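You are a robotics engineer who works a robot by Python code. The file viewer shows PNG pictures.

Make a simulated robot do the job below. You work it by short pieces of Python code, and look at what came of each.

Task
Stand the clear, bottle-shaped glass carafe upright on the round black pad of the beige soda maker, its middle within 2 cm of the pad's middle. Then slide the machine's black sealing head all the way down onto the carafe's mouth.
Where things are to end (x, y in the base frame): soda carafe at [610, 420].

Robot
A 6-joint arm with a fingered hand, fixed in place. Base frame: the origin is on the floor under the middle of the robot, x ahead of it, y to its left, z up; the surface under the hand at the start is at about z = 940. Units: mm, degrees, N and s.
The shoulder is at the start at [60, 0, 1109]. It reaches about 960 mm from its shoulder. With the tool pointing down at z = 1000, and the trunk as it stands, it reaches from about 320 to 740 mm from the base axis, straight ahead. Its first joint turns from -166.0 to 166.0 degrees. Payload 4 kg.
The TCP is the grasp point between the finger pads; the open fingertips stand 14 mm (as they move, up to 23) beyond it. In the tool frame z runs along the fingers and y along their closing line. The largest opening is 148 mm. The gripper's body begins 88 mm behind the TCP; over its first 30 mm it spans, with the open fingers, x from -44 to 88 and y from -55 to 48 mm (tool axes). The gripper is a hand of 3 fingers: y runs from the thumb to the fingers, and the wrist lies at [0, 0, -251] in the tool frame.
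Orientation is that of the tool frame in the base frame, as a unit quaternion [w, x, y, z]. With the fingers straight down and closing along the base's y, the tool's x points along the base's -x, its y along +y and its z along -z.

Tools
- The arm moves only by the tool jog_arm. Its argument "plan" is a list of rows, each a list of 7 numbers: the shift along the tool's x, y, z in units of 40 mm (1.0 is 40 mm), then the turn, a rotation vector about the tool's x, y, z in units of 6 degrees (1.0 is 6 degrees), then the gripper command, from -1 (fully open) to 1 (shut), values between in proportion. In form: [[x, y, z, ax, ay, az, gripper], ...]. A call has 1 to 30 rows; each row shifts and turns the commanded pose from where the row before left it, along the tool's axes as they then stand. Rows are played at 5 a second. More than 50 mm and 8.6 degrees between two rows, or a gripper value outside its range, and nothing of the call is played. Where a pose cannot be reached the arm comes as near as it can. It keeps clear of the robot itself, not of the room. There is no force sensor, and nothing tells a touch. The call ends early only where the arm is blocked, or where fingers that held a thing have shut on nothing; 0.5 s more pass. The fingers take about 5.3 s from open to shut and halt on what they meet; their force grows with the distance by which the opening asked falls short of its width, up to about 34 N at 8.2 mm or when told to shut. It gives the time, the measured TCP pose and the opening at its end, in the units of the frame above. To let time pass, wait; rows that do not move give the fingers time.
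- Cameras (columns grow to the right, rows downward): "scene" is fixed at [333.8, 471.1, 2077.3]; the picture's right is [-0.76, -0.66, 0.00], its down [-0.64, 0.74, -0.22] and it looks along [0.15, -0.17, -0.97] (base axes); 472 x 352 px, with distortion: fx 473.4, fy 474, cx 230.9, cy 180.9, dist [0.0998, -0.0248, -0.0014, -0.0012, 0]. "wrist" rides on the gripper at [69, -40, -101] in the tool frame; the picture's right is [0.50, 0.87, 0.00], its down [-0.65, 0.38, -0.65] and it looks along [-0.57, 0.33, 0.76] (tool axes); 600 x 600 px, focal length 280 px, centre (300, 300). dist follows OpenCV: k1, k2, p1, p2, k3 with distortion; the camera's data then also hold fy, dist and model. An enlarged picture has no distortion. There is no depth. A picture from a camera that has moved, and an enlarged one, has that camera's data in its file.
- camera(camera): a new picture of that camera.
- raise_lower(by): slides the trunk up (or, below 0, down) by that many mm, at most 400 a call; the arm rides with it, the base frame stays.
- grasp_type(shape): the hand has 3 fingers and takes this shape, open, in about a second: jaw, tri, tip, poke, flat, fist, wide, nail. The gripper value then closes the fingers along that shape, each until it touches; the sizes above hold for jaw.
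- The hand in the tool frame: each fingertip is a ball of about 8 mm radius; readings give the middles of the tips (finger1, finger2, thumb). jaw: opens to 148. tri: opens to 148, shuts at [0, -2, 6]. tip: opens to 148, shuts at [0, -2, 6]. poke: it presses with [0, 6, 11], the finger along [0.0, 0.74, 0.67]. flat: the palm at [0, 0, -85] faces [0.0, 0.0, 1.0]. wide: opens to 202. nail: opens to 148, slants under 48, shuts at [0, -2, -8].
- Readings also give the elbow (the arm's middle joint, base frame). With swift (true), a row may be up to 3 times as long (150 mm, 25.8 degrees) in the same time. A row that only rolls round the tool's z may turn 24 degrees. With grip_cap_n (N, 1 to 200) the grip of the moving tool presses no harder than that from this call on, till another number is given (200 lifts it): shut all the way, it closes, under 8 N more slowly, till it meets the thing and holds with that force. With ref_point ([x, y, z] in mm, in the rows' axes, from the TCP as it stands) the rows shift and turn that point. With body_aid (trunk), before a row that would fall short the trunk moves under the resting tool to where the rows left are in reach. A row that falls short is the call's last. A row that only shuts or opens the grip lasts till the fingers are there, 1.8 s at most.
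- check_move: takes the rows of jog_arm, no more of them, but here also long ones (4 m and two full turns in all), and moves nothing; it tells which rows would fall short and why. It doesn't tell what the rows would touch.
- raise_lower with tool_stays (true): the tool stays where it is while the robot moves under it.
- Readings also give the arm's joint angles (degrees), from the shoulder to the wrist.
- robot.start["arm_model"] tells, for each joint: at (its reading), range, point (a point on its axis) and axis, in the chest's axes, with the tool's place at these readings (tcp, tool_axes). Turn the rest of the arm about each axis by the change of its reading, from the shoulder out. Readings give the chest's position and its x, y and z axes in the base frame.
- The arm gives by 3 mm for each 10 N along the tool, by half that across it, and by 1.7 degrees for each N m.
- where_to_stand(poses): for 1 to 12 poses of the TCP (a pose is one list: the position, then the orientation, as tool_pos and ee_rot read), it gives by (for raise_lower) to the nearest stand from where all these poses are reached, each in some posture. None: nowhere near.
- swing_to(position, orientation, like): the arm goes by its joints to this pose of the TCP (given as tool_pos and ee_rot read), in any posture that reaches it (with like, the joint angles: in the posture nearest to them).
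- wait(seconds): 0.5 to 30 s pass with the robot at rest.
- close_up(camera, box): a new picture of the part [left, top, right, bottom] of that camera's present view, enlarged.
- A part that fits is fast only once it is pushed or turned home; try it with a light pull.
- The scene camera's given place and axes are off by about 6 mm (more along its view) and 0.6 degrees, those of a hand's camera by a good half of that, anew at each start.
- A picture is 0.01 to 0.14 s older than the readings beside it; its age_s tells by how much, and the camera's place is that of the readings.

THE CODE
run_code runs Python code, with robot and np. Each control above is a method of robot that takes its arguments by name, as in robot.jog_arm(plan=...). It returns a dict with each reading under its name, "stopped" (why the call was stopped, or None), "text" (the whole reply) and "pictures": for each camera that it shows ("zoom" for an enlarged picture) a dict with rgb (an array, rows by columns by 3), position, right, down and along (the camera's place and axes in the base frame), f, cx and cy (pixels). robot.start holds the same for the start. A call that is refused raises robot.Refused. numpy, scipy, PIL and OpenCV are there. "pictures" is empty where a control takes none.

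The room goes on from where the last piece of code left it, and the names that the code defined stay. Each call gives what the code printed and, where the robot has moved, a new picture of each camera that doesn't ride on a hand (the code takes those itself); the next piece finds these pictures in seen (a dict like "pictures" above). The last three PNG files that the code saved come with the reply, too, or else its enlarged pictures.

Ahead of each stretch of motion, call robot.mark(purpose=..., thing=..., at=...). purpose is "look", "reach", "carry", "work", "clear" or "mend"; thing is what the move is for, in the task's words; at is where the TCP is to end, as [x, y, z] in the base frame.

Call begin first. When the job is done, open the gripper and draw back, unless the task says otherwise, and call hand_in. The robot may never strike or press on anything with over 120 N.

Request:
begin()

```text
The code runs in /workdir/runs/start0.
clock: 0.0
tool_pos: [367.5, 194.7, 1415.4]
ee_rot: [-0.001, 0.001, 1.0, 0.001]
grip_width: 147.8
shape: jaw
fingertips: [[70.3, 42.0, 6.0], [-70.4, 40.7, 6.0], [0.8, -82.3, 5.2]]
joint angles: [-32.3, 9.8, 0.0, 52.8, -71.4, 161.0, -129.0]
elbow: [149.2, 53.5, 1489.7]
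trunk travel left (down, up): [-540.0, 50.0]
chest position: [0.1, 0.8, 1108.5]
chest axes: [[1.0, 0.0, 0.0], [0.0, 1.0, -0.0008], [0.0, 0.0008, 1.0]]
at 0 s; pictures: scene
```

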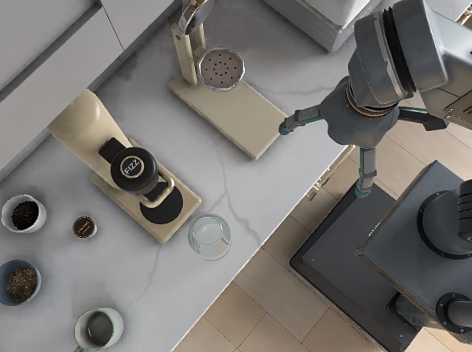

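```python
print(robot.start.keys())
print(robot.start['arm_model'])
p=robot.start['pictures']['scene']
print({k:v for k,v in p.items() if k!='rgb'})
from PIL import Image
a=robot.close_up(camera='scene',box=[60,100,260,290])
Image.fromarray(a['pictures']['zoom']['rgb']).save('z1.png')
print({k:v for k,v in a['pictures']['zoom'].items() if k!='rgb'}, a['pictures']['zoom']['rgb'].shape)
w=robot.camera(camera='wrist')
Image.fromarray(w['pictures']['wrist']['rgb']).save('w.png')
print({k:v for k,v in w['pictures']['wrist'].items() if k!='rgb'})
Image.fromarray(p['rgb']).resize((1416,1056),Image.LANCZOS).save('s.png')
```

```text
dict_keys(['stopped', 'text', 'clock', 'tool_pos', 'ee_rot', 'grip_width', 'shape', 'fingertips', 'joint angles', 'elbow', 'trunk travel left (down, up)', 'chest position', 'chest axes', 'pictures', 'arm_model'])
{'at': [-32.34, 9.77, 0.0, 52.82, -71.37, 160.97, -129.02], 'range': [[-164.0, 164.0], [-84.0, 118.0], [0.0, 0.0], [2.0, 147.0], [-164.0, 164.0], [-164.0, 164.0], [-172.0, 172.0]], 'point': [[60.0, -0.7, -165.5], [60.0, -0.8, 0.5], [76.8, 9.8, 116.5], [147.5, 54.3, 380.6], [207.8, 92.4, 460.0], [366.8, 193.1, 557.7], [366.9, 193.3, 487.7]], 'axis': [[0.0, 0.0008, -1.0], [-0.535, 0.8449, 0.0006], [0.0, 0.0, 0.0], [-0.535, 0.8449, 0.0006], [0.75, 0.4746, 0.4607], [0.5463, 0.6737, -0.4977], [0.0008, 0.0031, -1.0]], 'slides': [False, False, False, False, False, False, False], 'tcp': [367.0, 193.8, 307.0], 'tool_axes': [[-1.0, 0.0011, -0.0007], [0.0011, 1.0, 0.0031], [0.0008, 0.0031, -1.0]]}
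{'position': array([ 333.8,  471.1, 2077.3]), 'right': array([-0.7552, -0.6555,  0.    ]), 'down': array([-0.639 ,  0.7362, -0.223 ]), 'along': array([ 0.1461, -0.1684, -0.9748]), 'f': 473.4, 'cx': 230.9, 'cy': 180.9, 'fy': 474.0, 'dist': array([ 0.0998, -0.0248, -0.0014, -0.0012,  0.    ]), 'model': 'radial', 'age_s': 0.098}
{'position': array([ 333.8,  471.1, 2077.3]), 'right': array([-0.7552, -0.6555,  0.    ]), 'down': array([-0.639 ,  0.7362, -0.223 ]), 'along': array([ 0.1461, -0.1684, -0.9748]), 'f': 878.9, 'cx': 365.4, 'cy': 149.3, 'age_s': 0.098} (351, 472, 3)
{'position': array([ 298.5,  155.7, 1515.8]), 'right': array([-4.985e-01,  8.669e-01,  7.000e-04]), 'down': array([0.656 , 0.3766, 0.6541]), 'along': array([ 0.5667,  0.3265, -0.7564]), 'f': 280.3, 'cx': 300.0, 'cy': 300.0, 'age_s': 0.116}
at 0 s; pictures: z1.png, w.png, s.png
```

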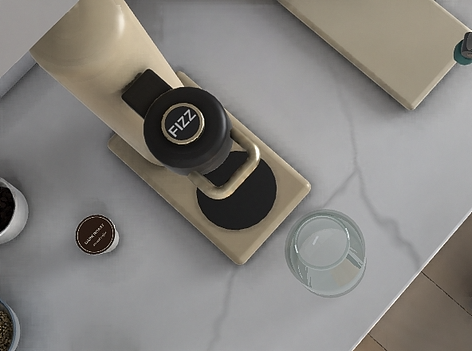

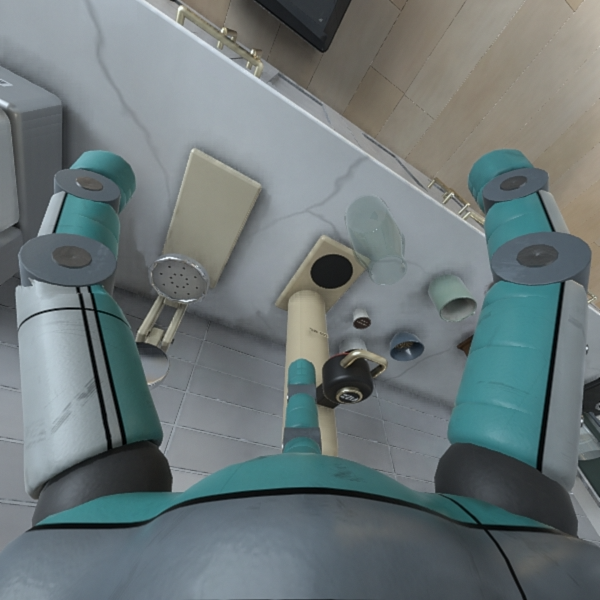

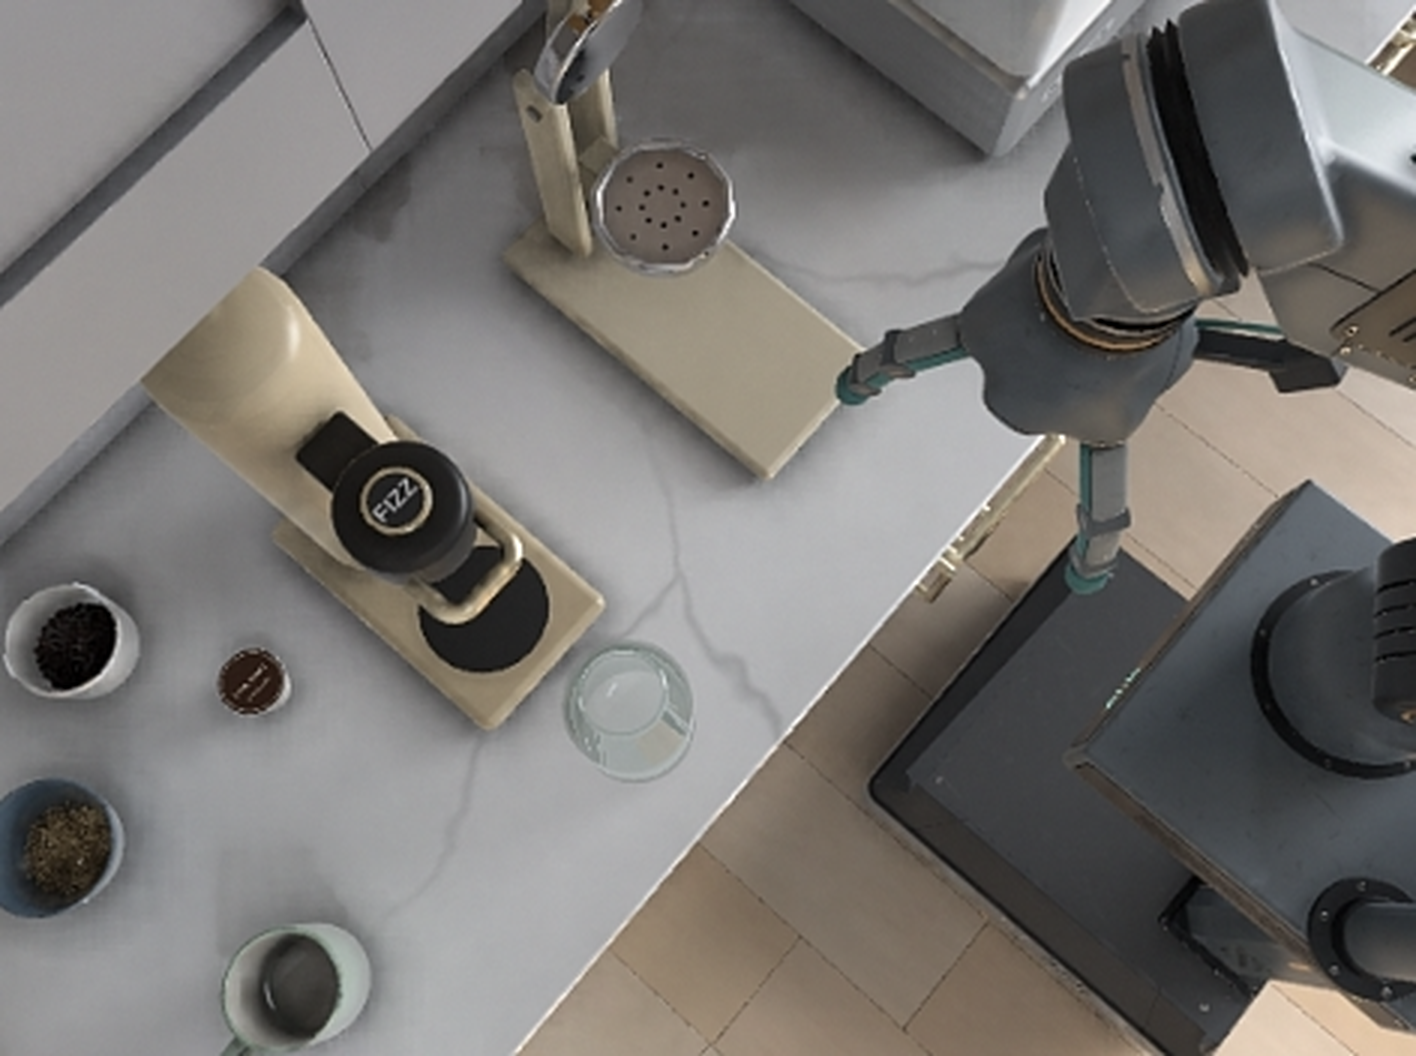

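```python
import cv2
def zoom(cam,box,name,scale=2):
    a=robot.close_up(camera=cam,box=box)['pictures']['zoom']
    im=Image.fromarray(a['rgb']); 
    im.resize((im.width*scale,im.height*scale),Image.LANCZOS).save(name)
    a['scale']=scale
    print(name,{k:v for k,v in a.items() if k!='rgb'},a['rgb'].shape)
    return a
W1=zoom('wrist',[270,180,420,330],'a.png')
W2=zoom('wrist',[280,310,400,430],'b.png')
S1=zoom('scene',[160,200,250,267],'c.png',3)
```

```text
a.png {'position': array([ 298.5,  155.7, 1515.8]), 'right': array([-4.985e-01,  8.669e-01,  7.000e-04]), 'down': array([0.656 , 0.3766, 0.6541]), 'along': array([ 0.5667,  0.3265, -0.7564]), 'f': 1121.1, 'cx': 120.0, 'cy': 480.0, 'age_s': 0.116, 'scale': 2} (600, 600, 3)
b.png {'position': array([ 298.5,  155.7, 1515.8]), 'right': array([-4.985e-01,  8.669e-01,  7.000e-04]), 'down': array([0.656 , 0.3766, 0.6541]), 'along': array([ 0.5667,  0.3265, -0.7564]), 'f': 1401.4, 'cx': 100.0, 'cy': -50.0, 'age_s': 0.116, 'scale': 2} (600, 600, 3)
c.png {'position': array([ 333.8,  471.1, 2077.3]), 'right': array([-0.7552, -0.6555,  0.    ]), 'down': array([-0.639 ,  0.7362, -0.223 ]), 'along': array([ 0.1461, -0.1684, -0.9748]), 'f': 2489.3, 'cx': 371.7, 'cy': -100.3, 'age_s': 0.098, 'scale': 3} (351, 472, 3)
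at 0 s; pictures: a.png, b.png, c.png
```

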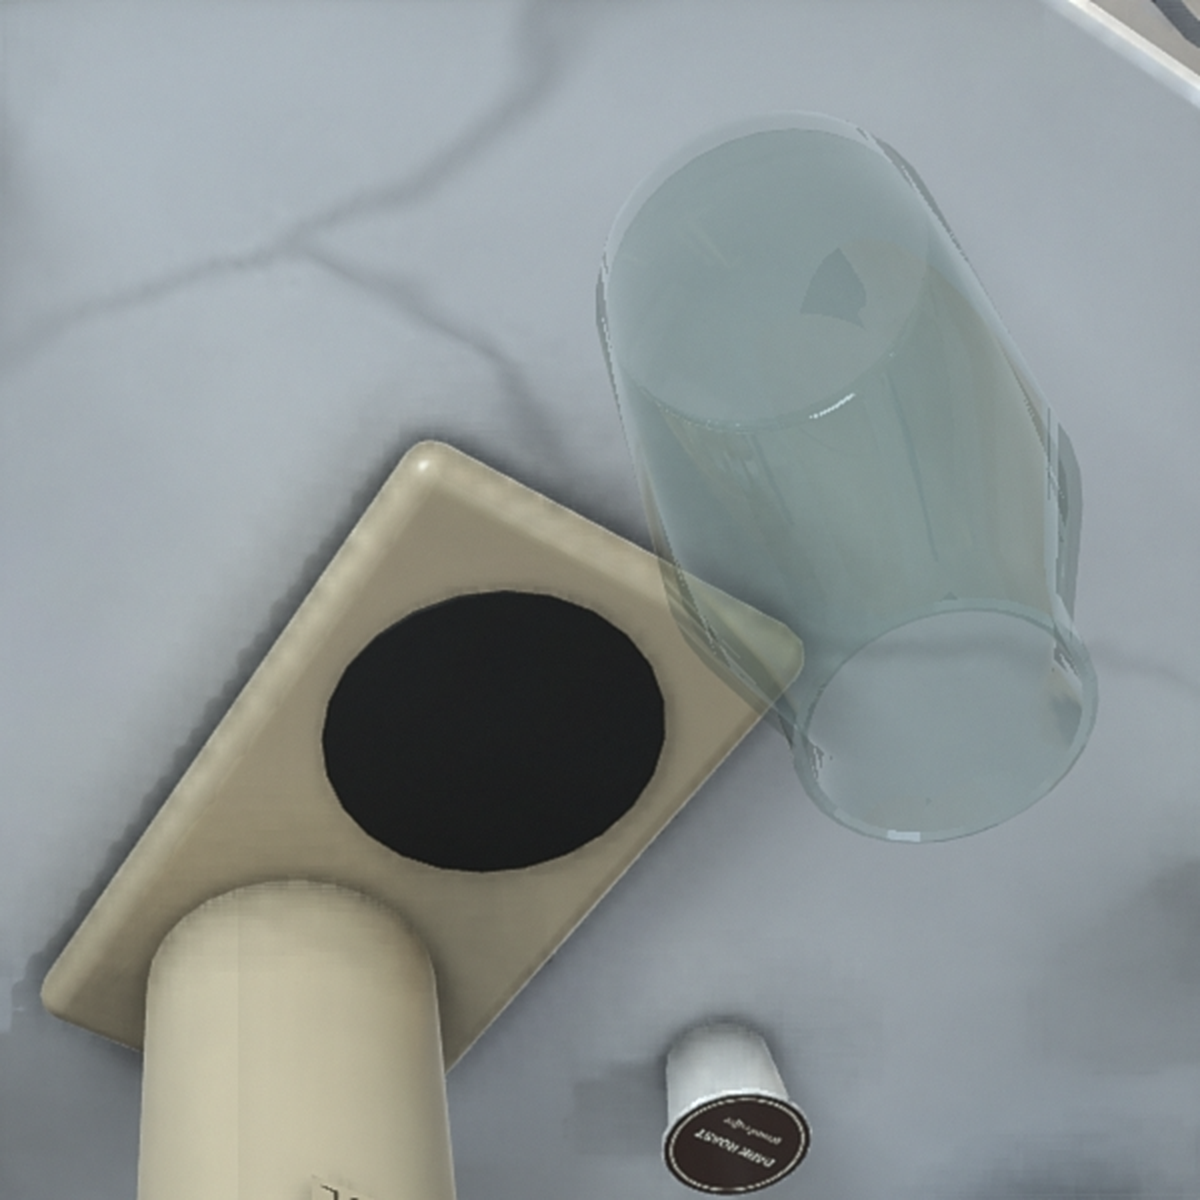

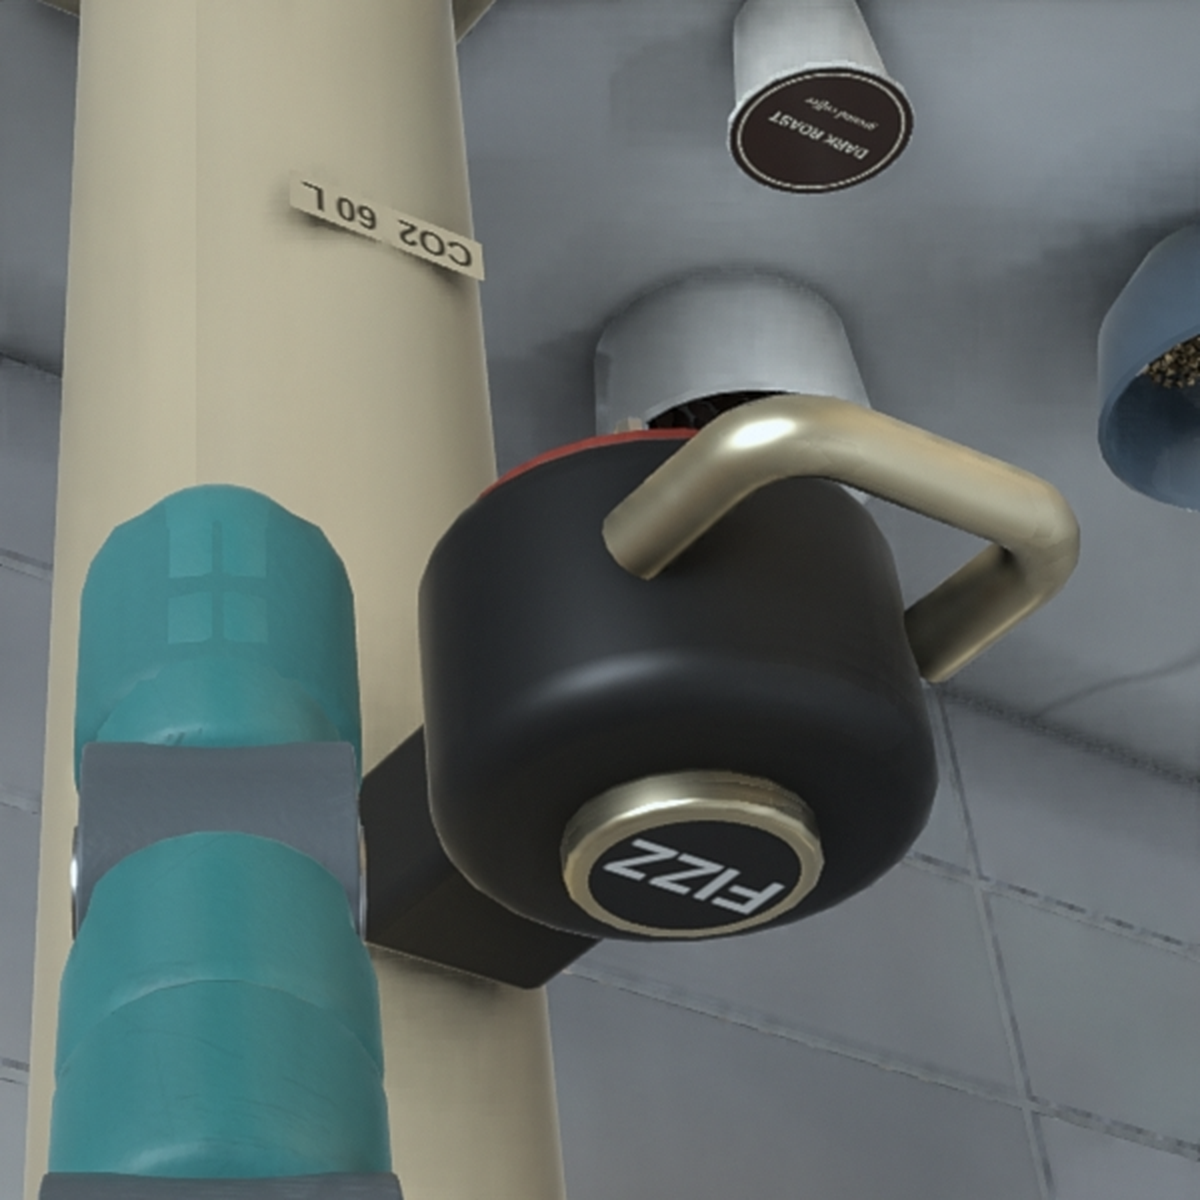

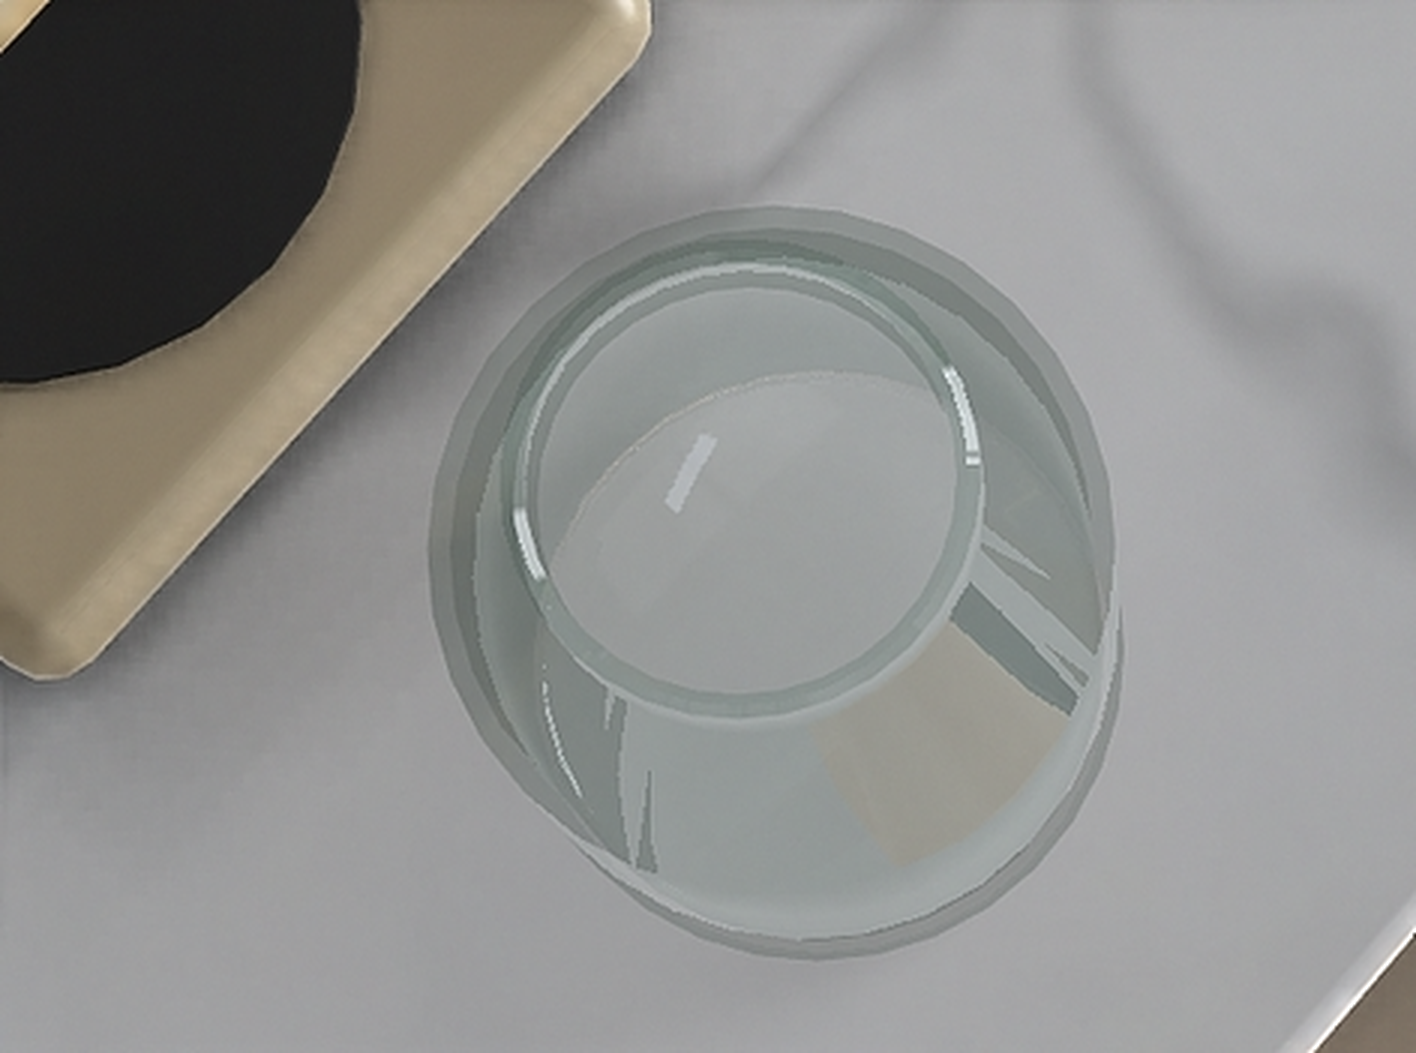

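```python
S2=zoom('scene',[85,135,215,250],'c.png',3)
S3=zoom('scene',[30,70,160,200],'d.png',3)
W3=zoom('wrist',[240,330,440,530],'b.png')
```

```text
c.png {'position': array([ 333.8,  471.1, 2077.3]), 'right': array([-0.7552, -0.6555,  0.    ]), 'down': array([-0.639 ,  0.7362, -0.223 ]), 'along': array([ 0.1461, -0.1684, -0.9748]), 'f': 1448.1, 'cx': 481.1, 'cy': 139.9, 'age_s': 0.098, 'scale': 3} (351, 472, 3)
d.png {'position': array([ 333.8,  471.1, 2077.3]), 'right': array([-0.7552, -0.6555,  0.    ]), 'down': array([-0.639 ,  0.7362, -0.223 ]), 'along': array([ 0.1461, -0.1684, -0.9748]), 'f': 1288.8, 'cx': 600.3, 'cy': 298.8, 'age_s': 0.098, 'scale': 3} (351, 472, 3)
b.png {'position': array([ 298.5,  155.7, 1515.8]), 'right': array([-4.985e-01,  8.669e-01,  7.000e-04]), 'down': array([0.656 , 0.3766, 0.6541]), 'along': array([ 0.5667,  0.3265, -0.7564]), 'f': 840.8, 'cx': 180.0, 'cy': -90.0, 'age_s': 0.116, 'scale': 2} (600, 600, 3)
at 0 s; pictures: c.png, d.png, b.png
```

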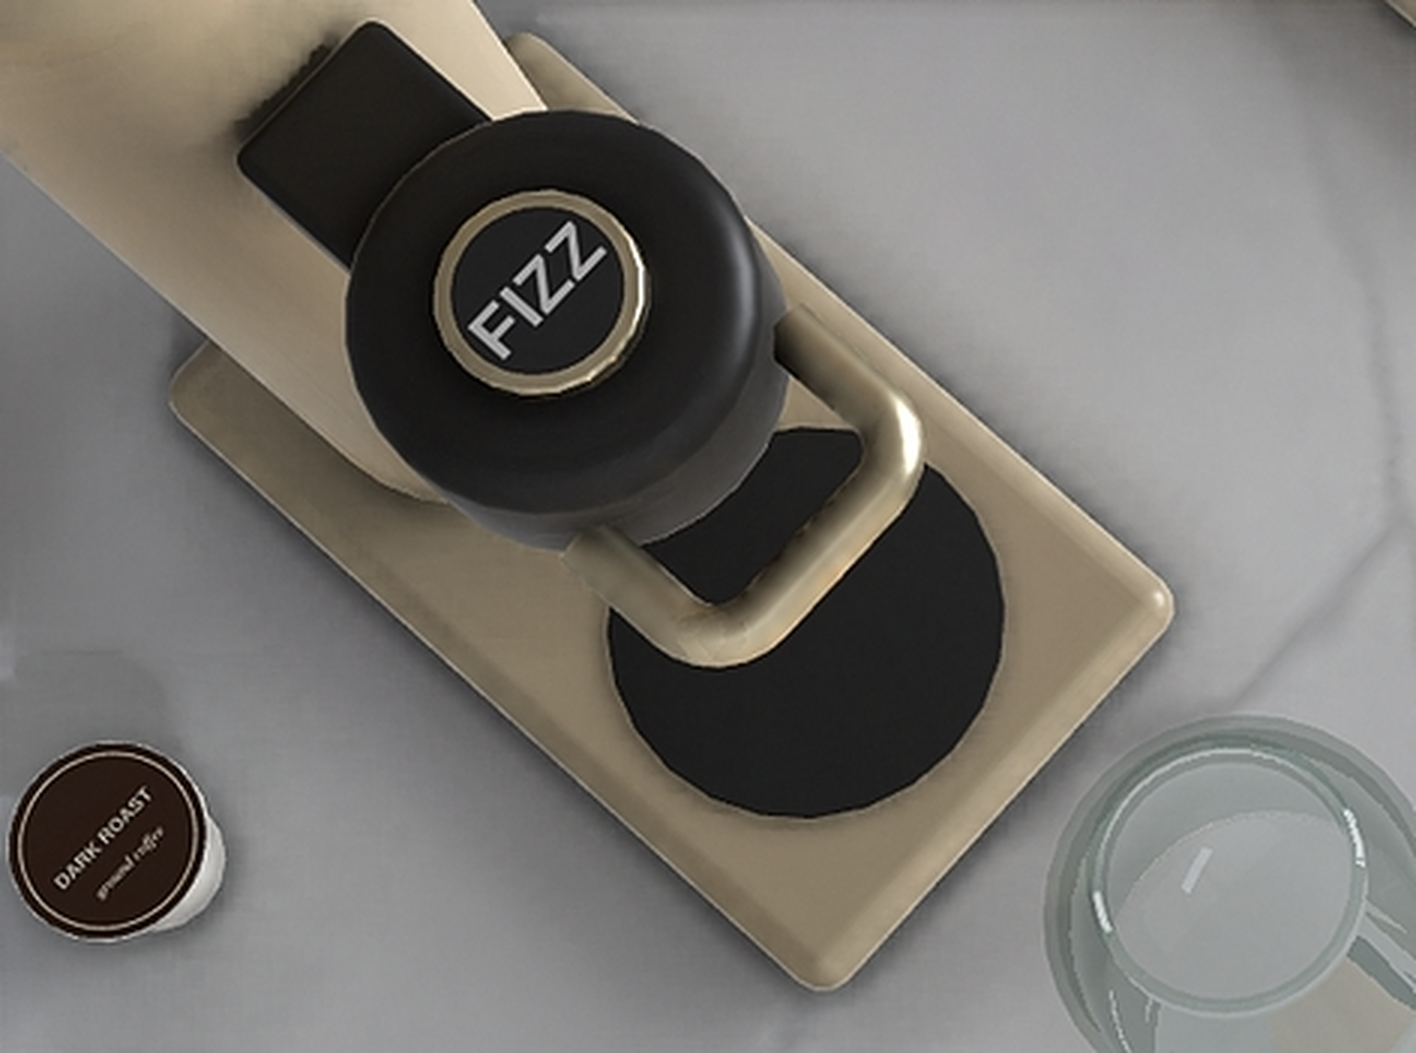

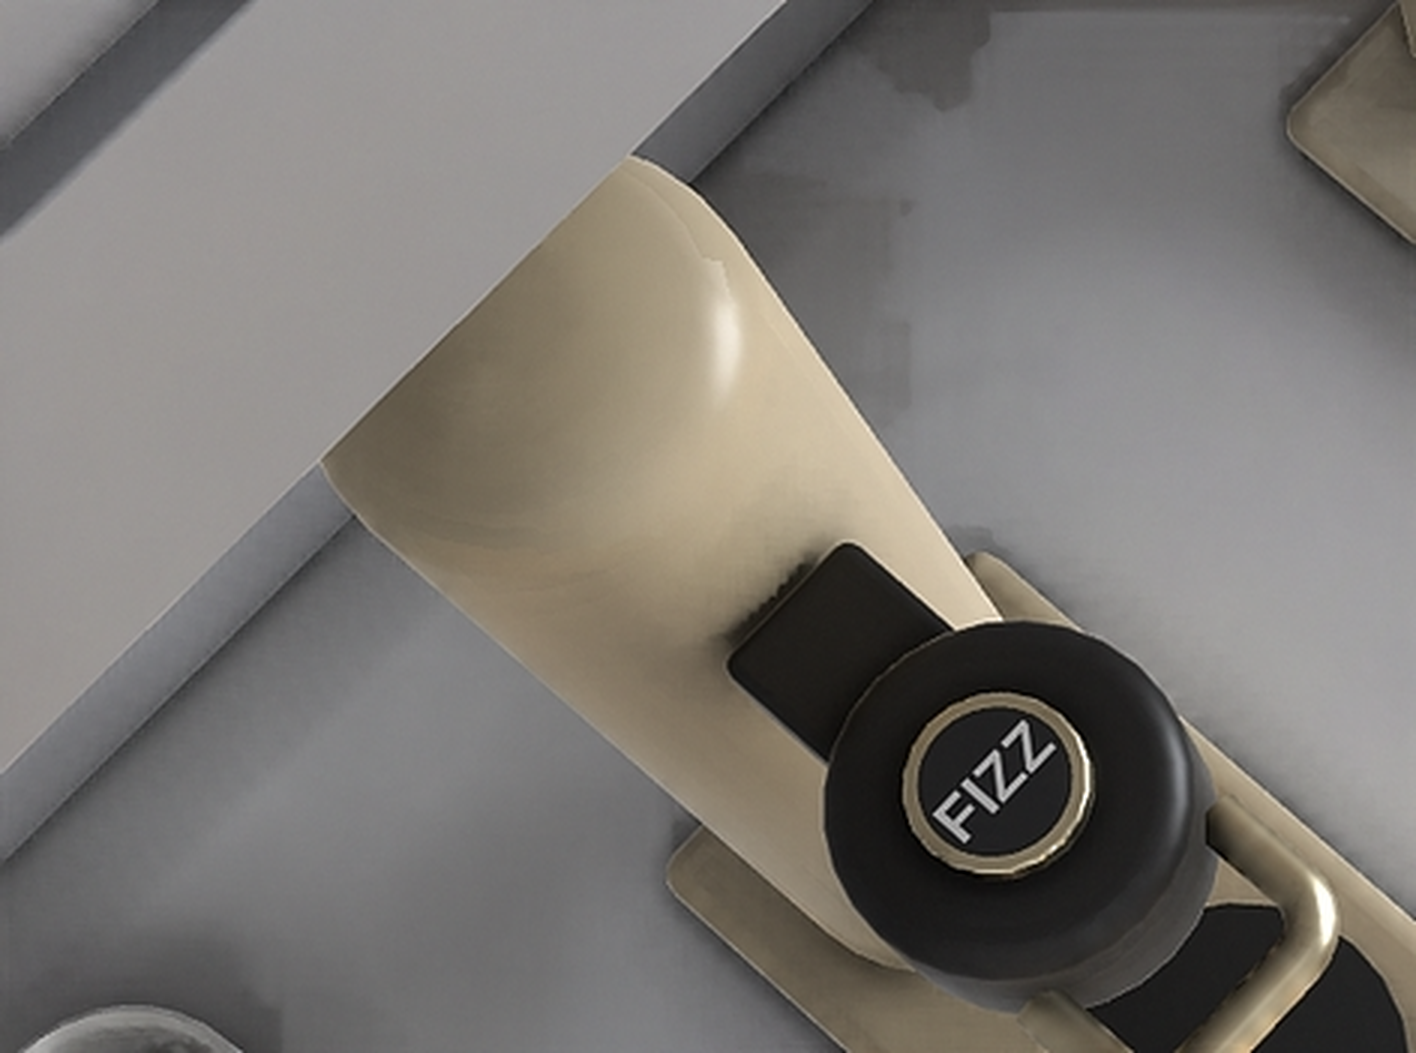

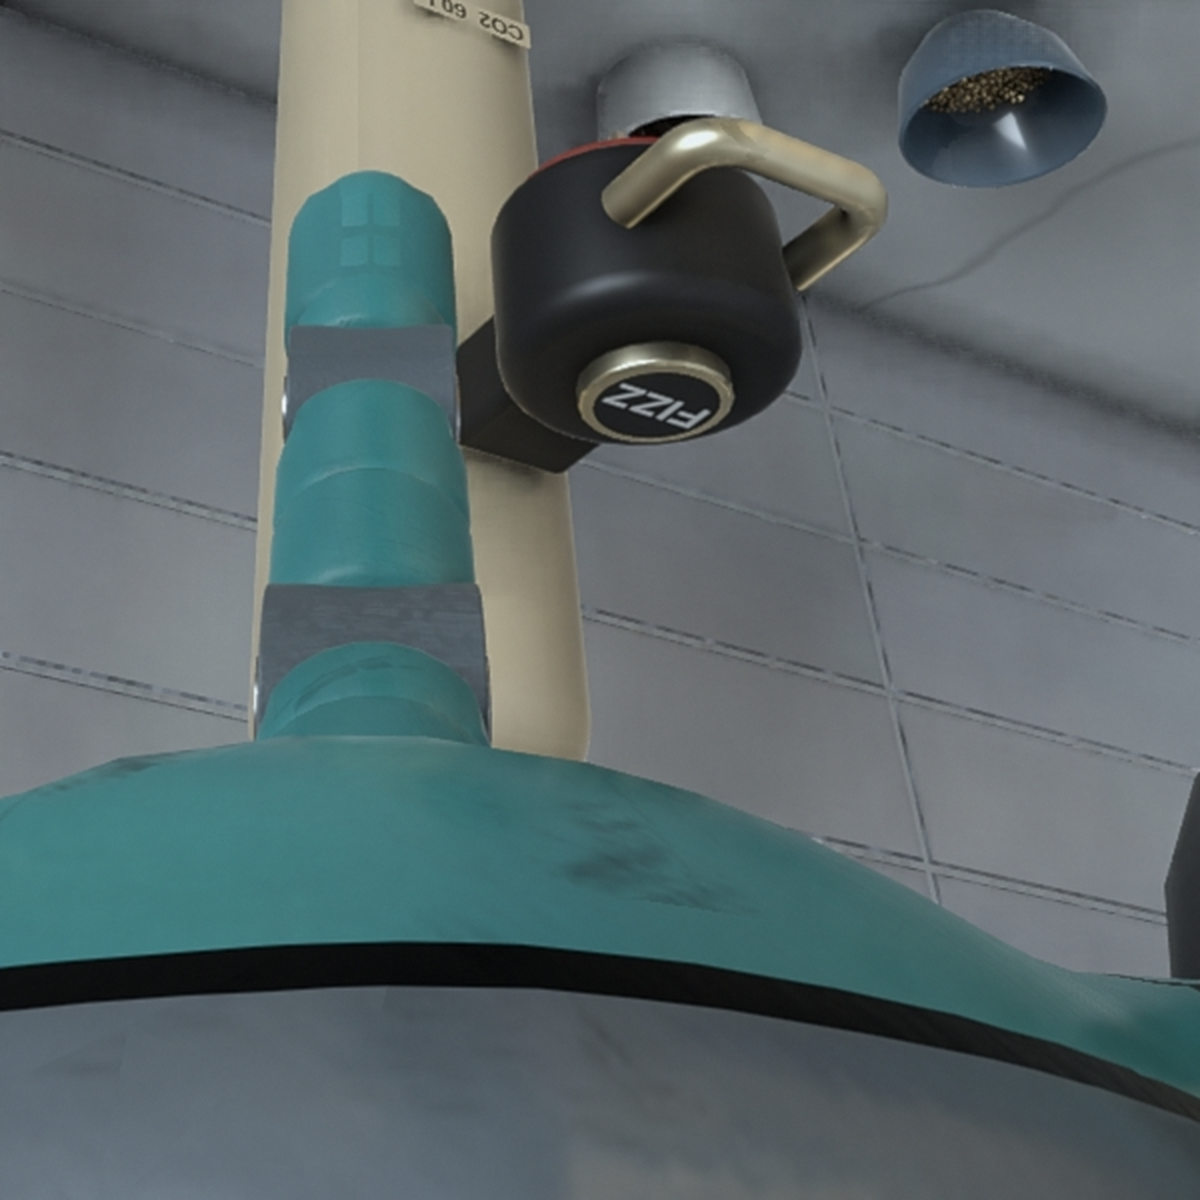

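```python
def ray(P,u,v):
    s=P.get('scale',1)
    u=(u+.5)/s-.5; v=(v+.5)/s-.5
    d=P['along']+P['right']*(u-P['cx'])/P['f']+P['down']*(v-P['cy'])/P['f']
    return np.array(P['position'],float),d/np.linalg.norm(d)
def onz(P,u,v,z):
    o,d=ray(P,u,v); return o+d*(z-o[2])/d[2]
def tri(*obs):
    A=np.zeros((3,3));b=np.zeros(3);rs=[]
    for P,u,v in obs:
        o,d=ray(P,u,v);M=np.eye(3)-np.outer(d,d);A+=M;b+=M@o;rs.append((o,M))
    x=np.linalg.solve(A,b)
    return x.round(1),[round(float(np.linalg.norm(M@(x-o))),1) for o,M in rs]
def proj(P,X):
    X=np.atleast_2d(X)-P['position'];s=P.get('scale',1)
    z=X@P['along']
    return np.c_[(P['cx']+P['f']*(X@P['right'])/z+.5)*s-.5,(P['cy']+P['f']*(X@P['down'])/z+.5)*s-.5]
np.set_printoptions(suppress=True,precision=3)
print('pad',tri((W1,494,731),(S2,806,622)))
print('mouth',tri((W1,946,720),(S1,747,490)))
print('bottom',tri((W1,770,275),(S1,828,660)))
print('fizz',tri((W2,693,877),(S2,538,291)))
print('pod',tri((W2,820,128),(S2,106,841)))
print('corner R',tri((W1,424,463),(S2,1157,600)))
print('vein',tri((W1,292,243),(S1,0,0)))
print('handle cornerR',tri((W2,775,435),(S2,895,430)))
print('handle cornerL',tri((W2,1045,530),(S2,715,637)))
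print('handle rootR',tri((W2,625,550),(S2,790,325)))
print('arm corner L',tri((W2,535,988),(S2,238,160)))
for z in (940,950,960,970):
    print(z,onz(W1,494,731,z),onz(S2,806,622,z),onz(W1,770,275,z),onz(S1,828,660,z))
```

```text
pad (array([599.7, 424.7, 946.7]), [5.5, 5.5])
mouth (array([ 448.6,  414.1, 1136.3]), [6.0, 6.0])
bottom (array([446. , 413.6, 926.8]), [5.7, 5.7])
fizz (array([ 602.3,  424. , 1284.7]), [5.1, 5.1])
pod (array([691.3, 585.4, 967.2]), [4.9, 4.9])
corner R (array([535.4, 358.6, 940.5]), [6.3, 6.3])
vein (array([712.7, 409. , 406.9]), [18.2, 18.2])
handle cornerR (array([ 540.6,  397.7, 1251.9]), [4.1, 4.1])
handle cornerL (array([ 540.2,  450.6, 1249.6]), [4.5, 4.5])
handle rootR (array([ 571.5,  394.4, 1253.3]), [6.0, 6.0])
arm corner L (array([ 669.9,  442.2, 1267.2]), [4.8, 4.8])
940 [608.473 425.645 940.   ] [596.384 427.259 940.   ] [448.092 406.253 940.   ] [439.316 416.151 940.   ]
950 [603.09  420.957 950.   ] [594.075 427.644 950.   ] [445.494 401.901 950.   ] [438.389 416.634 950.   ]
960 [597.706 416.269 960.   ] [591.766 428.03  960.   ] [442.896 397.55  960.   ] [437.461 417.117 960.   ]
970 [592.323 411.58  970.   ] [589.457 428.415 970.   ] [440.298 393.198 970.   ] [436.533 417.6   970.   ]
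at 0 s; pictures: none, as the robot has not moved
```

```python
def axis_dist(P,u,v,c):
    o,d=ray(P,u,v)
    t=((np.array(c)-o[:2])@d[:2])/(d[:2]@d[:2]); X=o+t*d
    s=np.sign(np.cross(d[:2],X[:2]-c))
    return round(s*np.linalg.norm(X[:2]-c),1),round(X[2],1)
c=onz(W1,770,275,938)[:2];print(c)
for n,uv in dict(L0=(598,310),L1=(625,420),L2=(655,550),L3=(680,630),L4=(740,697),L5=(790,745),R0=(900,160),R1=(985,295),R2=(1065,430),R3=(1082,490),R4=(1078,590),R5=(1095,690),M=(946,720)).items():
    print(n,axis_dist(W1,*uv,c))
pc=np.array([605,422.])
print('nozzle',axis_dist(W2,630,422,pc),'fizz',axis_dist(W2,693,877,pc),'pad',axis_dist(W1,494,731,pc))
print('head sides',axis_dist(W2,420,600,pc),axis_dist(W2,895,570,pc),axis_dist(W2,430,800,pc),axis_dist(W2,938,770,pc))
print('edge',onz(W1,1060,0,940),onz(W1,1200,90,940),onz(S1,1340,1050,940))
H=zoom('scene',[260,40,460,210],'a.png',3)
H2=zoom('scene',[330,0,472,150],'b.png',2)
```

```text
[448.611 407.123]
L0 (np.float64(-46.0), np.float64(925.1))
L1 (np.float64(-46.9), np.float64(989.7))
L2 (np.float64(-48.2), np.float64(1054.0))
L3 (np.float64(-47.5), np.float64(1088.9))
L4 (np.float64(-39.2), np.float64(1118.0))
L5 (np.float64(-32.4), np.float64(1138.1))
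R0 (np.float64(42.1), np.float64(923.4))
R1 (np.float64(43.3), np.float64(1009.3))
R2 (np.float64(43.4), np.float64(1077.0))
R3 (np.float64(40.5), np.float64(1099.1))
R4 (np.float64(30.7), np.float64(1127.4))
R5 (np.float64(24.9), np.float64(1157.5))
M (np.float64(-2.2), np.float64(1145.8))
nozzle (np.float64(-1.0), np.float64(1197.5)) fizz (np.float64(-1.6), np.float64(1286.2)) pad (np.float64(0.5), np.float64(947.0))
head sides (np.float64(-40.7), np.float64(1232.7)) (np.float64(38.7), np.float64(1237.3)) (np.float64(-41.3), np.float64(1270.7)) (np.float64(38.4), np.float64(1274.5))
edge [356.    423.512 940.   ] [354.764 469.96  940.   ] [342.709 409.505 940.   ]
a.png {'position': array([ 333.8,  471.1, 2077.3]), 'right': array([-0.755, -0.655,  0.   ]), 'down': array([-0.639,  0.736, -0.223]), 'along': array([ 0.146, -0.168, -0.975]), 'f': 985.9, 'cx': -28.2, 'cy': 290.1, 'age_s': 0.098, 'scale': 3} (351, 472, 3)
b.png {'position': array([ 333.8,  471.1, 2077.3]), 'right': array([-0.755, -0.655,  0.   ]), 'down': array([-0.639,  0.736, -0.223]), 'along': array([ 0.146, -0.168, -0.975]), 'f': 1127.1, 'cx': -102.2, 'cy': 422.3, 'age_s': 0.098, 'scale': 2} (351, 472, 3)
at 0 s; pictures: a.png, b.png
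```

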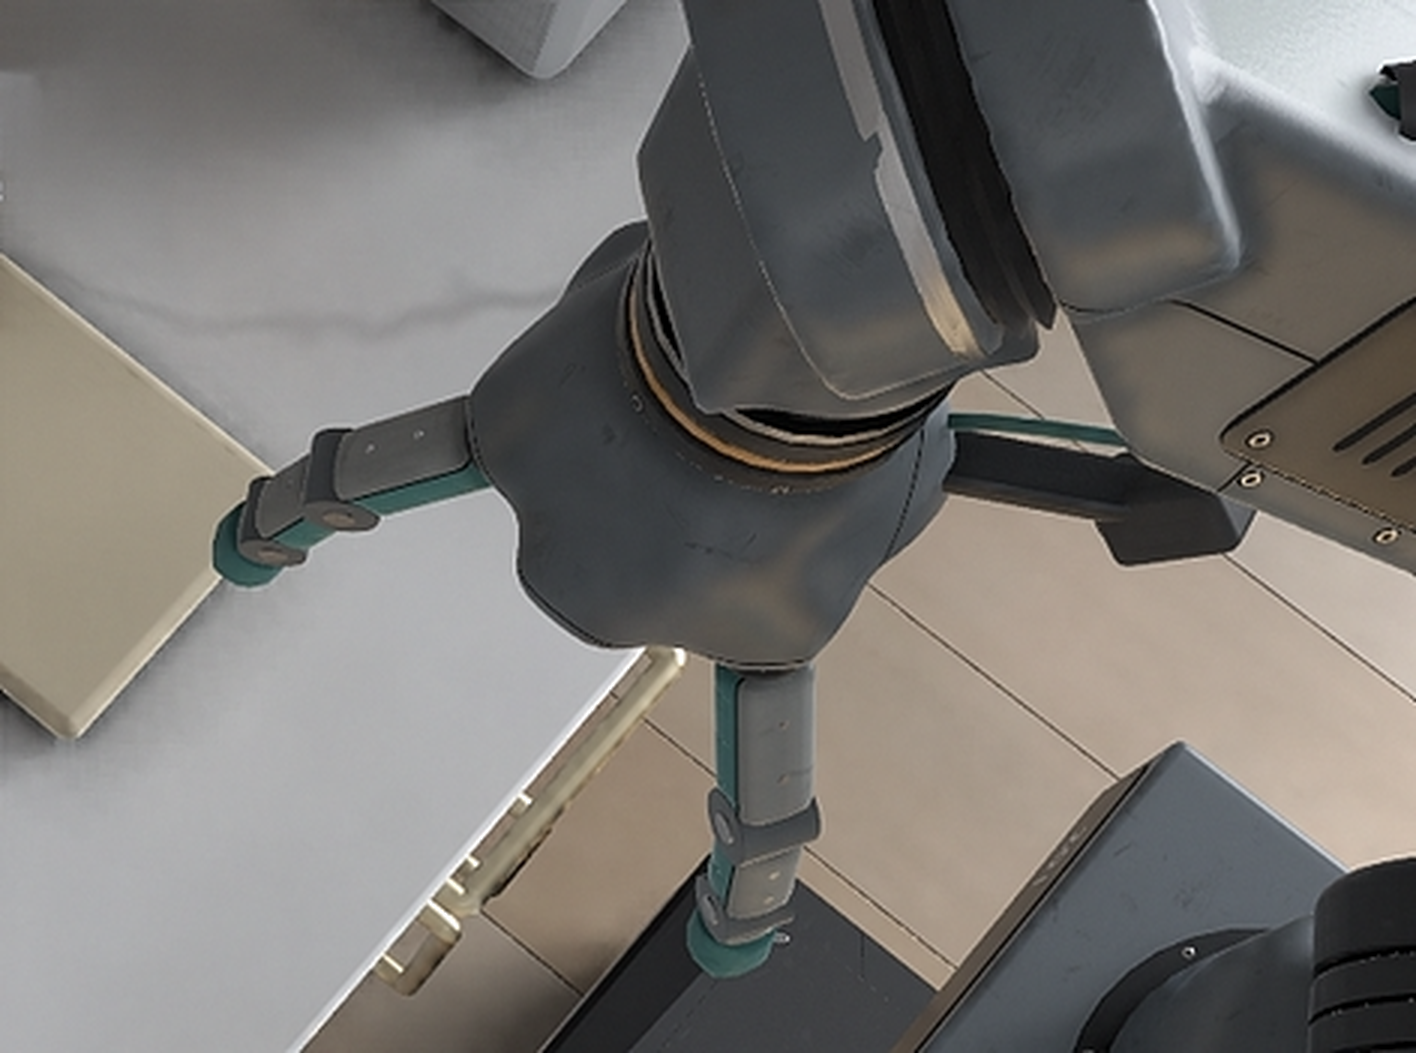

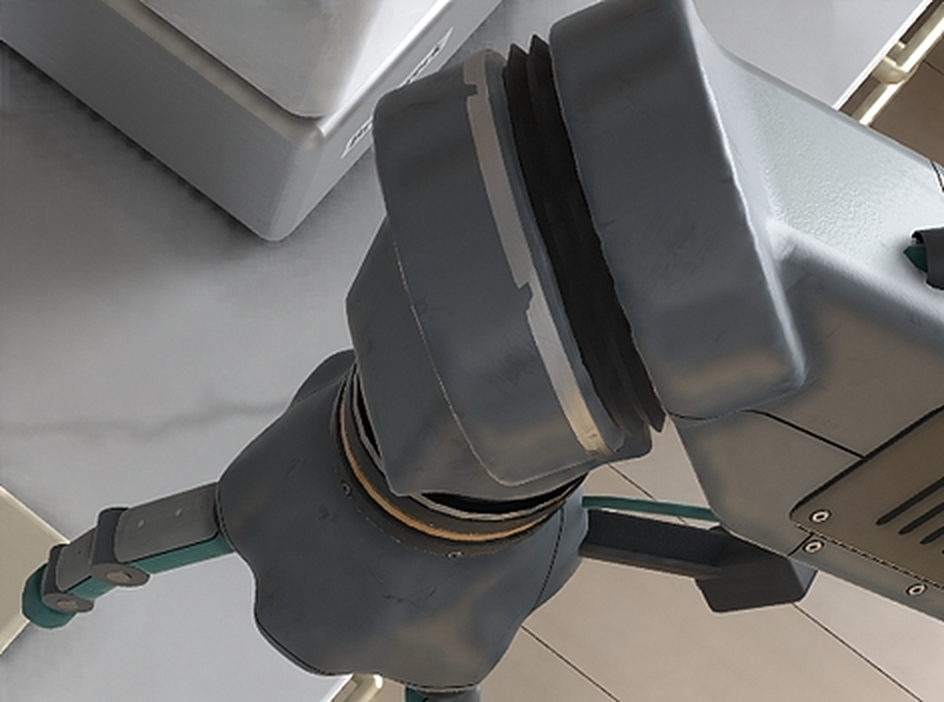

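```python
from scipy.spatial.transform import Rotation as Rot, Slerp
from scipy.optimize import least_squares
AM=robot.start['arm_model']
chest=np.array(robot.start['chest position'])
def fk(q,pts=False):
    R=np.eye(3);t=np.zeros(3);P=[]
    for i in range(7):
        p=np.array(AM['point'][i]);a=np.array(AM['axis'][i])
        P.append(R@p+t+chest)
        if np.linalg.norm(a)<.5: continue
        Ri=Rot.from_rotvec(a/np.linalg.norm(a)*np.radians(q[i]-AM['at'][i])).as_matrix()
        t=t+R@(p-Ri@p);R=R@Ri
    pos=R@np.array(AM['tcp'])+t+chest;Rt=R@np.array(AM['tool_axes']).T
    return (pos,Rt,P) if pts else (pos,Rt)
idx=[0,1,3,4,5,6]
def ik(p,R,q0):
    def f(x):
        q=np.zeros(7);q[idx]=x;pp,RR=fk(q)
        return np.r_[pp-p,300*Rot.from_matrix(RR@R.T).as_rotvec()]
    s=least_squares(f,np.array(q0,float)[idx]);q=np.zeros(7);q[idx]=s.x
    return q,np.linalg.norm(s.fun)
def q2R(q): return Rot.from_quat([q[1],q[2],q[3],q[0]]).as_matrix()
def R2q(R):
    q=Rot.from_matrix(R).as_quat();return [float(q[3]),*map(float,q[:3])]
def ori(yaw,pitch,roll=0):
    # pitch: down from horizontal; roll 0: tool x up
    y,p=np.radians([yaw,pitch])
    z=np.array([np.cos(y)*np.cos(p),np.sin(y)*np.cos(p),-np.sin(p)])
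    yy=np.array([np.sin(y),-np.cos(y),0]);x=np.cross(yy,z)
    return np.c_[x,yy,z]@Rot.from_rotvec([0,0,np.radians(roll)]).as_matrix()
q0=np.array(robot.start['joint angles']);p0=np.array(robot.start['tool_pos']);R0=q2R(robot.start['ee_rot'])
print(fk(q0),ori(0,90,180))
rng=np.random.default_rng(0)
def allik(p,R):
    out=[]
    for k in range(25):
        s=np.array([-45,20,0,110,*rng.uniform(-160,160,3)])
        q,e=ik(p,R,s);q=(q+180)%360-180
        if e<1 and q[3]>0 and abs(q[0])<100 and not any(np.abs(q-o).max()<2 for o in out): out.append(q)
    return out
for yaw in (0,15,30,45,60):
    R=ori(yaw,0);z=R[:,2]
    for n,p in (('pre',np.array([448,411,1025])-90*z),('g',np.array([448,411,1025.])),('pl',np.array([606,421,1040.]))):
        print(yaw,n,(p-251*z).round(),[o.round() for o in allik(p,R)])
# finger joints in tool frame
C=dict(position=np.array([69,-40,-101.]),right=np.array([.5,.866,0]),down=np.array([-.655,.378,-.654]),along=np.array([-.567,.327,.756]),f=280.3,cx=300,cy=300)
for uv in ((88,183),(72,257),(100,520)):
    o,d=ray(C,*uv);print(o+d*(9-o[0])/d[0])
```

```text
(array([ 367.367,  194.458, 1415.4  ]), array([[-1.   ,  0.003,  0.001],
       [ 0.003,  1.   ,  0.003],
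       [-0.   ,  0.003, -1.   ]])) [[-1. -0.  0.]
 [-0.  1.  0.]
 [-0. -0. -1.]]
0 pre [ 107.  411. 1025.] [array([ -83.,   51.,    0.,  120.,  118., -108.,  116.]), array([ -83.,   51.,    0.,  120., -131.,  108., -133.])]
0 g [ 197.  411. 1025.] [array([ -72.,   52.,    0.,  116., -141.,  104., -134.]), array([ -72.,   52.,    0.,  116.,  105., -104.,  111.])]
0 pl [ 355.  421. 1040.] [array([ -55.,   55.,    0.,   99., -149.,   90., -138.]), array([-55.,  55.,   0.,  99.,  84., -90.,  95.])]
15 pre [ 119.  323. 1025.] [array([ -80.,   49.,    0.,  137.,  102., -113.,  132.]), array([ -80.,   49.,    0.,  137., -152.,  113., -122.])]
15 g [ 206.  346. 1025.] [array([ -67.,   50.,    0.,  128., -162.,  107., -126.]), array([ -67.,   50.,    0.,  128.,   86., -107.,  122.])]
15 pl [ 364.  356. 1040.] [array([-50.,  52.,   0., 109.,  62., -89., 105.]), array([ -50.,   52.,    0.,  109., -170.,   89., -127.])]
30 pre [ 153.  240. 1025.] [array([ -69.,   50.,    0.,  149.,   89., -132.,  151.]), array([ -69.,   50.,    0.,  149.,  172.,  132., -126.])]
30 g [ 231.  286. 1025.] [array([ -59.,   49.,    0.,  136.,  171.,  115., -126.]), array([ -59.,   49.,    0.,  136.,   67., -115.,  130.])]
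30 pl [ 389.  296. 1040.] [array([ -42.,   50.,    0.,  115.,  166.,   90., -120.]), array([-42.,  50.,   0., 115.,  39., -90., 113.])]
45 pre [ 207.  170. 1025.] [array([ -49.,   52.,    0.,  155.,  115.,  159., -158.]), array([ -49.,   52.,    0.,  155.,   75., -159.,  162.])]
45 g [ 271.  234. 1025.] [array([ -48.,   49.,    0.,  139.,   44., -121.,  132.]), array([ -48.,   49.,    0.,  139.,  142.,  121., -131.])]
45 pl [ 429.  244. 1040.] [array([-33.,  50.,   0., 115.,  15., -90., 120.]), array([ -33.,   50.,    0.,  115.,  142.,   90., -113.])]
60 pre [ 278.  116. 1025.] [array([ -28.,   51.,    0.,  151.,   93.,  139., -155.]), array([ -28.,   51.,    0.,  151.,   19., -139.,  131.])]
60 g [ 322.  194. 1025.] [array([ -36.,   49.,    0.,  137.,   16., -117.,  127.]), array([ -36.,   49.,    0.,  137.,  117.,  117., -132.])]
60 pl [ 480.  204. 1040.] [array([-26.,  52.,   0., 109., -10., -89., 127.]), array([ -26.,   52.,    0.,  109.,  118.,   89., -105.])]
[  9.    -83.387  -9.094]
[  9.    -69.917 -42.161]
[  9.    -39.759 -90.873]
at 0 s; pictures: none, as the robot has not moved
```

```python
Rg=ori(0,0)
ppre=np.array([325,390,1050.])
qpre,e=ik(ppre,Rg,[-83,51,0,120,-131,108,-133]);print(qpre,e)
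def rows_from(poses,p,R,g):
    rows=[]
    gs=g if hasattr(g,'__len__') else [g]*len(poses)
    for (pp,RR),gg in zip(poses,gs):
        d=R.T@(pp-p)/40; a=np.degrees(Rot.from_matrix(R.T@RR).as_rotvec())/6
        rows.append([*map(float,d),*map(float,a),float(gg)]);p,R=pp,RR
    return rows
def trap(n,k=3):
    v=np.minimum(1,np.minimum(np.arange(1,n+1),np.arange(n,0,-1))/k);return np.cumsum(v)/v.sum()
poses=[]
for s in trap(30,3):
    q=q0+(qpre-q0)*s;pp,RR,P=fk(q,True);RR=Rot.from_matrix(RR).as_matrix();poses.append((pp,RR))
    print(round(s,2),pp.round(),RR[:,2].round(2),'wrist',P[5].round(),'elbow',P[3].round())
poses[-1]=(ppre,Rg)
rows=rows_from(poses,p0,R0,-1)
r=np.array(rows);print(np.linalg.norm(r[:,:3],axis=1)*40,np.linalg.norm(r[:,3:6],axis=1)*6)
print(robot.check_move(plan=rows)['text'])
print(proj(robot.start['pictures']['scene'],[[74,390,1050],[74,390,940],[74,460,1050]]))
```

```text
[ -87.909   46.207    0.     125.698 -127.141  109.069 -133.206] 3.746470035018192e-13
0.01 [ 369.  195. 1409.] [-0.01 -0.02 -1.  ] wrist [ 371.  201. 1659.] elbow [ 150.   58. 1488.]
0.04 [ 373.  196. 1396.] [-0.02 -0.08 -1.  ] wrist [ 377.  216. 1646.] elbow [ 153.   63. 1487.]
0.07 [ 377.  197. 1377.] [-0.03 -0.16 -0.99] wrist [ 384.  238. 1624.] elbow [ 158.   71. 1484.]
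0.11 [ 381.  199. 1359.] [-0.03 -0.24 -0.97] wrist [ 389.  259. 1602.] elbow [ 162.   80. 1481.]
0.14 [ 385.  200. 1342.] [-0.03 -0.32 -0.95] wrist [ 392.  281. 1579.] elbow [ 165.   89. 1478.]
0.18 [ 388.  201. 1326.] [-0.02 -0.4  -0.92] wrist [ 393.  302. 1555.] elbow [ 168.   98. 1475.]
0.21 [ 390.  203. 1311.] [-0.01 -0.48 -0.88] wrist [ 392.  323. 1531.] elbow [ 171.  107. 1471.]
0.25 [ 393.  205. 1297.] [ 0.02 -0.55 -0.84] wrist [ 388.  342. 1506.] elbow [ 173.  117. 1468.]
0.29 [ 395.  207. 1283.] [ 0.05 -0.61 -0.79] wrist [ 383.  361. 1481.] elbow [ 174.  127. 1464.]
0.32 [ 397.  210. 1271.] [ 0.08 -0.67 -0.74] wrist [ 376.  378. 1456.] elbow [ 175.  137. 1460.]
0.36 [ 399.  213. 1260.] [ 0.13 -0.72 -0.68] wrist [ 367.  394. 1430.] elbow [ 175.  147. 1456.]
0.39 [ 401.  218. 1249.] [ 0.18 -0.76 -0.62] wrist [ 356.  409. 1405.] elbow [ 174.  157. 1452.]
0.43 [ 403.  223. 1239.] [ 0.24 -0.8  -0.56] wrist [ 344.  422. 1379.] elbow [ 173.  168. 1447.]
0.46 [ 404.  229. 1229.] [ 0.3  -0.82 -0.5 ] wrist [ 330.  434. 1354.] elbow [ 171.  178. 1443.]
0.5 [ 405.  236. 1220.] [ 0.36 -0.83 -0.43] wrist [ 315.  444. 1328.] elbow [ 168.  188. 1438.]
0.54 [ 406.  244. 1211.] [ 0.42 -0.83 -0.37] wrist [ 299.  451. 1304.] elbow [ 165.  198. 1433.]
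0.57 [ 406.  254. 1201.] [ 0.49 -0.81 -0.31] wrist [ 283.  458. 1279.] elbow [ 161.  208. 1428.]
0.61 [ 405.  264. 1192.] [ 0.56 -0.79 -0.25] wrist [ 265.  462. 1255.] elbow [ 157.  218. 1422.]
0.64 [ 404.  275. 1182.] [ 0.62 -0.76 -0.2 ] wrist [ 247.  464. 1232.] elbow [ 152.  228. 1417.]
0.68 [ 401.  286. 1172.] [ 0.69 -0.71 -0.15] wrist [ 229.  464. 1210.] elbow [ 146.  238. 1411.]
0.71 [ 398.  299. 1162.] [ 0.75 -0.65 -0.1 ] wrist [ 210.  463. 1188.] elbow [ 140.  247. 1405.]
0.75 [ 393.  311. 1151.] [ 0.8  -0.59 -0.07] wrist [ 192.  459. 1167.] elbow [ 134.  256. 1399.]
0.79 [ 388.  324. 1139.] [ 0.85 -0.52 -0.03] wrist [ 173.  454. 1147.] elbow [ 126.  265. 1393.]
0.82 [ 380.  337. 1126.] [ 0.9  -0.44 -0.01] wrist [ 155.  447. 1128.] elbow [ 118.  273. 1387.]
0.86 [ 372.  349. 1112.] [ 0.93 -0.36  0.01] wrist [ 138.  439. 1110.] elbow [ 110.  281. 1380.]
0.89 [ 362.  361. 1098.] [ 0.96 -0.27  0.02] wrist [ 121.  428. 1093.] elbow [ 101.  289. 1374.]
0.93 [ 351.  372. 1083.] [ 0.98 -0.18  0.02] wrist [ 104.  417. 1078.] elbow [  92.  296. 1367.]
0.96 [ 339.  382. 1067.] [ 1.   -0.09  0.01] wrist [  89.  404. 1063.] elbow [  82.  302. 1360.]
0.99 [ 330.  387. 1056.] [ 1.   -0.03  0.01] wrist [  79.  395. 1054.] elbow [  75.  307. 1356.]
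1.0 [ 325.  390. 1050.] [ 1. -0.  0.] wrist [  74.  390. 1050.] elbow [  71.  309. 1353.]
[ 6.894 13.564 19.513 18.484 17.435 16.385 15.36  14.385 13.495 12.726
 12.118 11.709 11.524 11.577 11.86  12.347 13.004 13.789 14.665 15.597
 16.556 17.517 18.461 19.372 20.237 21.045 21.79  22.466 15.319  7.754] [1.652 3.521 5.393 5.523 5.649 5.77  5.887 5.998 6.104 6.205 6.301 6.392
 6.477 6.557 6.631 6.7   6.764 6.824 6.878 6.927 6.971 7.011 7.046 7.077
 7.104 7.127 7.146 7.161 4.781 2.392]
every row is in reach
fingertips at the last pose, as now bent (base frame): [[331.0, 349.0, 1121.0], [332.0, 349.0, 979.0], [331.0, 472.0, 1050.0]]
[[351.713 343.395]
 [339.766 338.035]
 [330.686 370.652]]
at 0 s; pictures: scene
```

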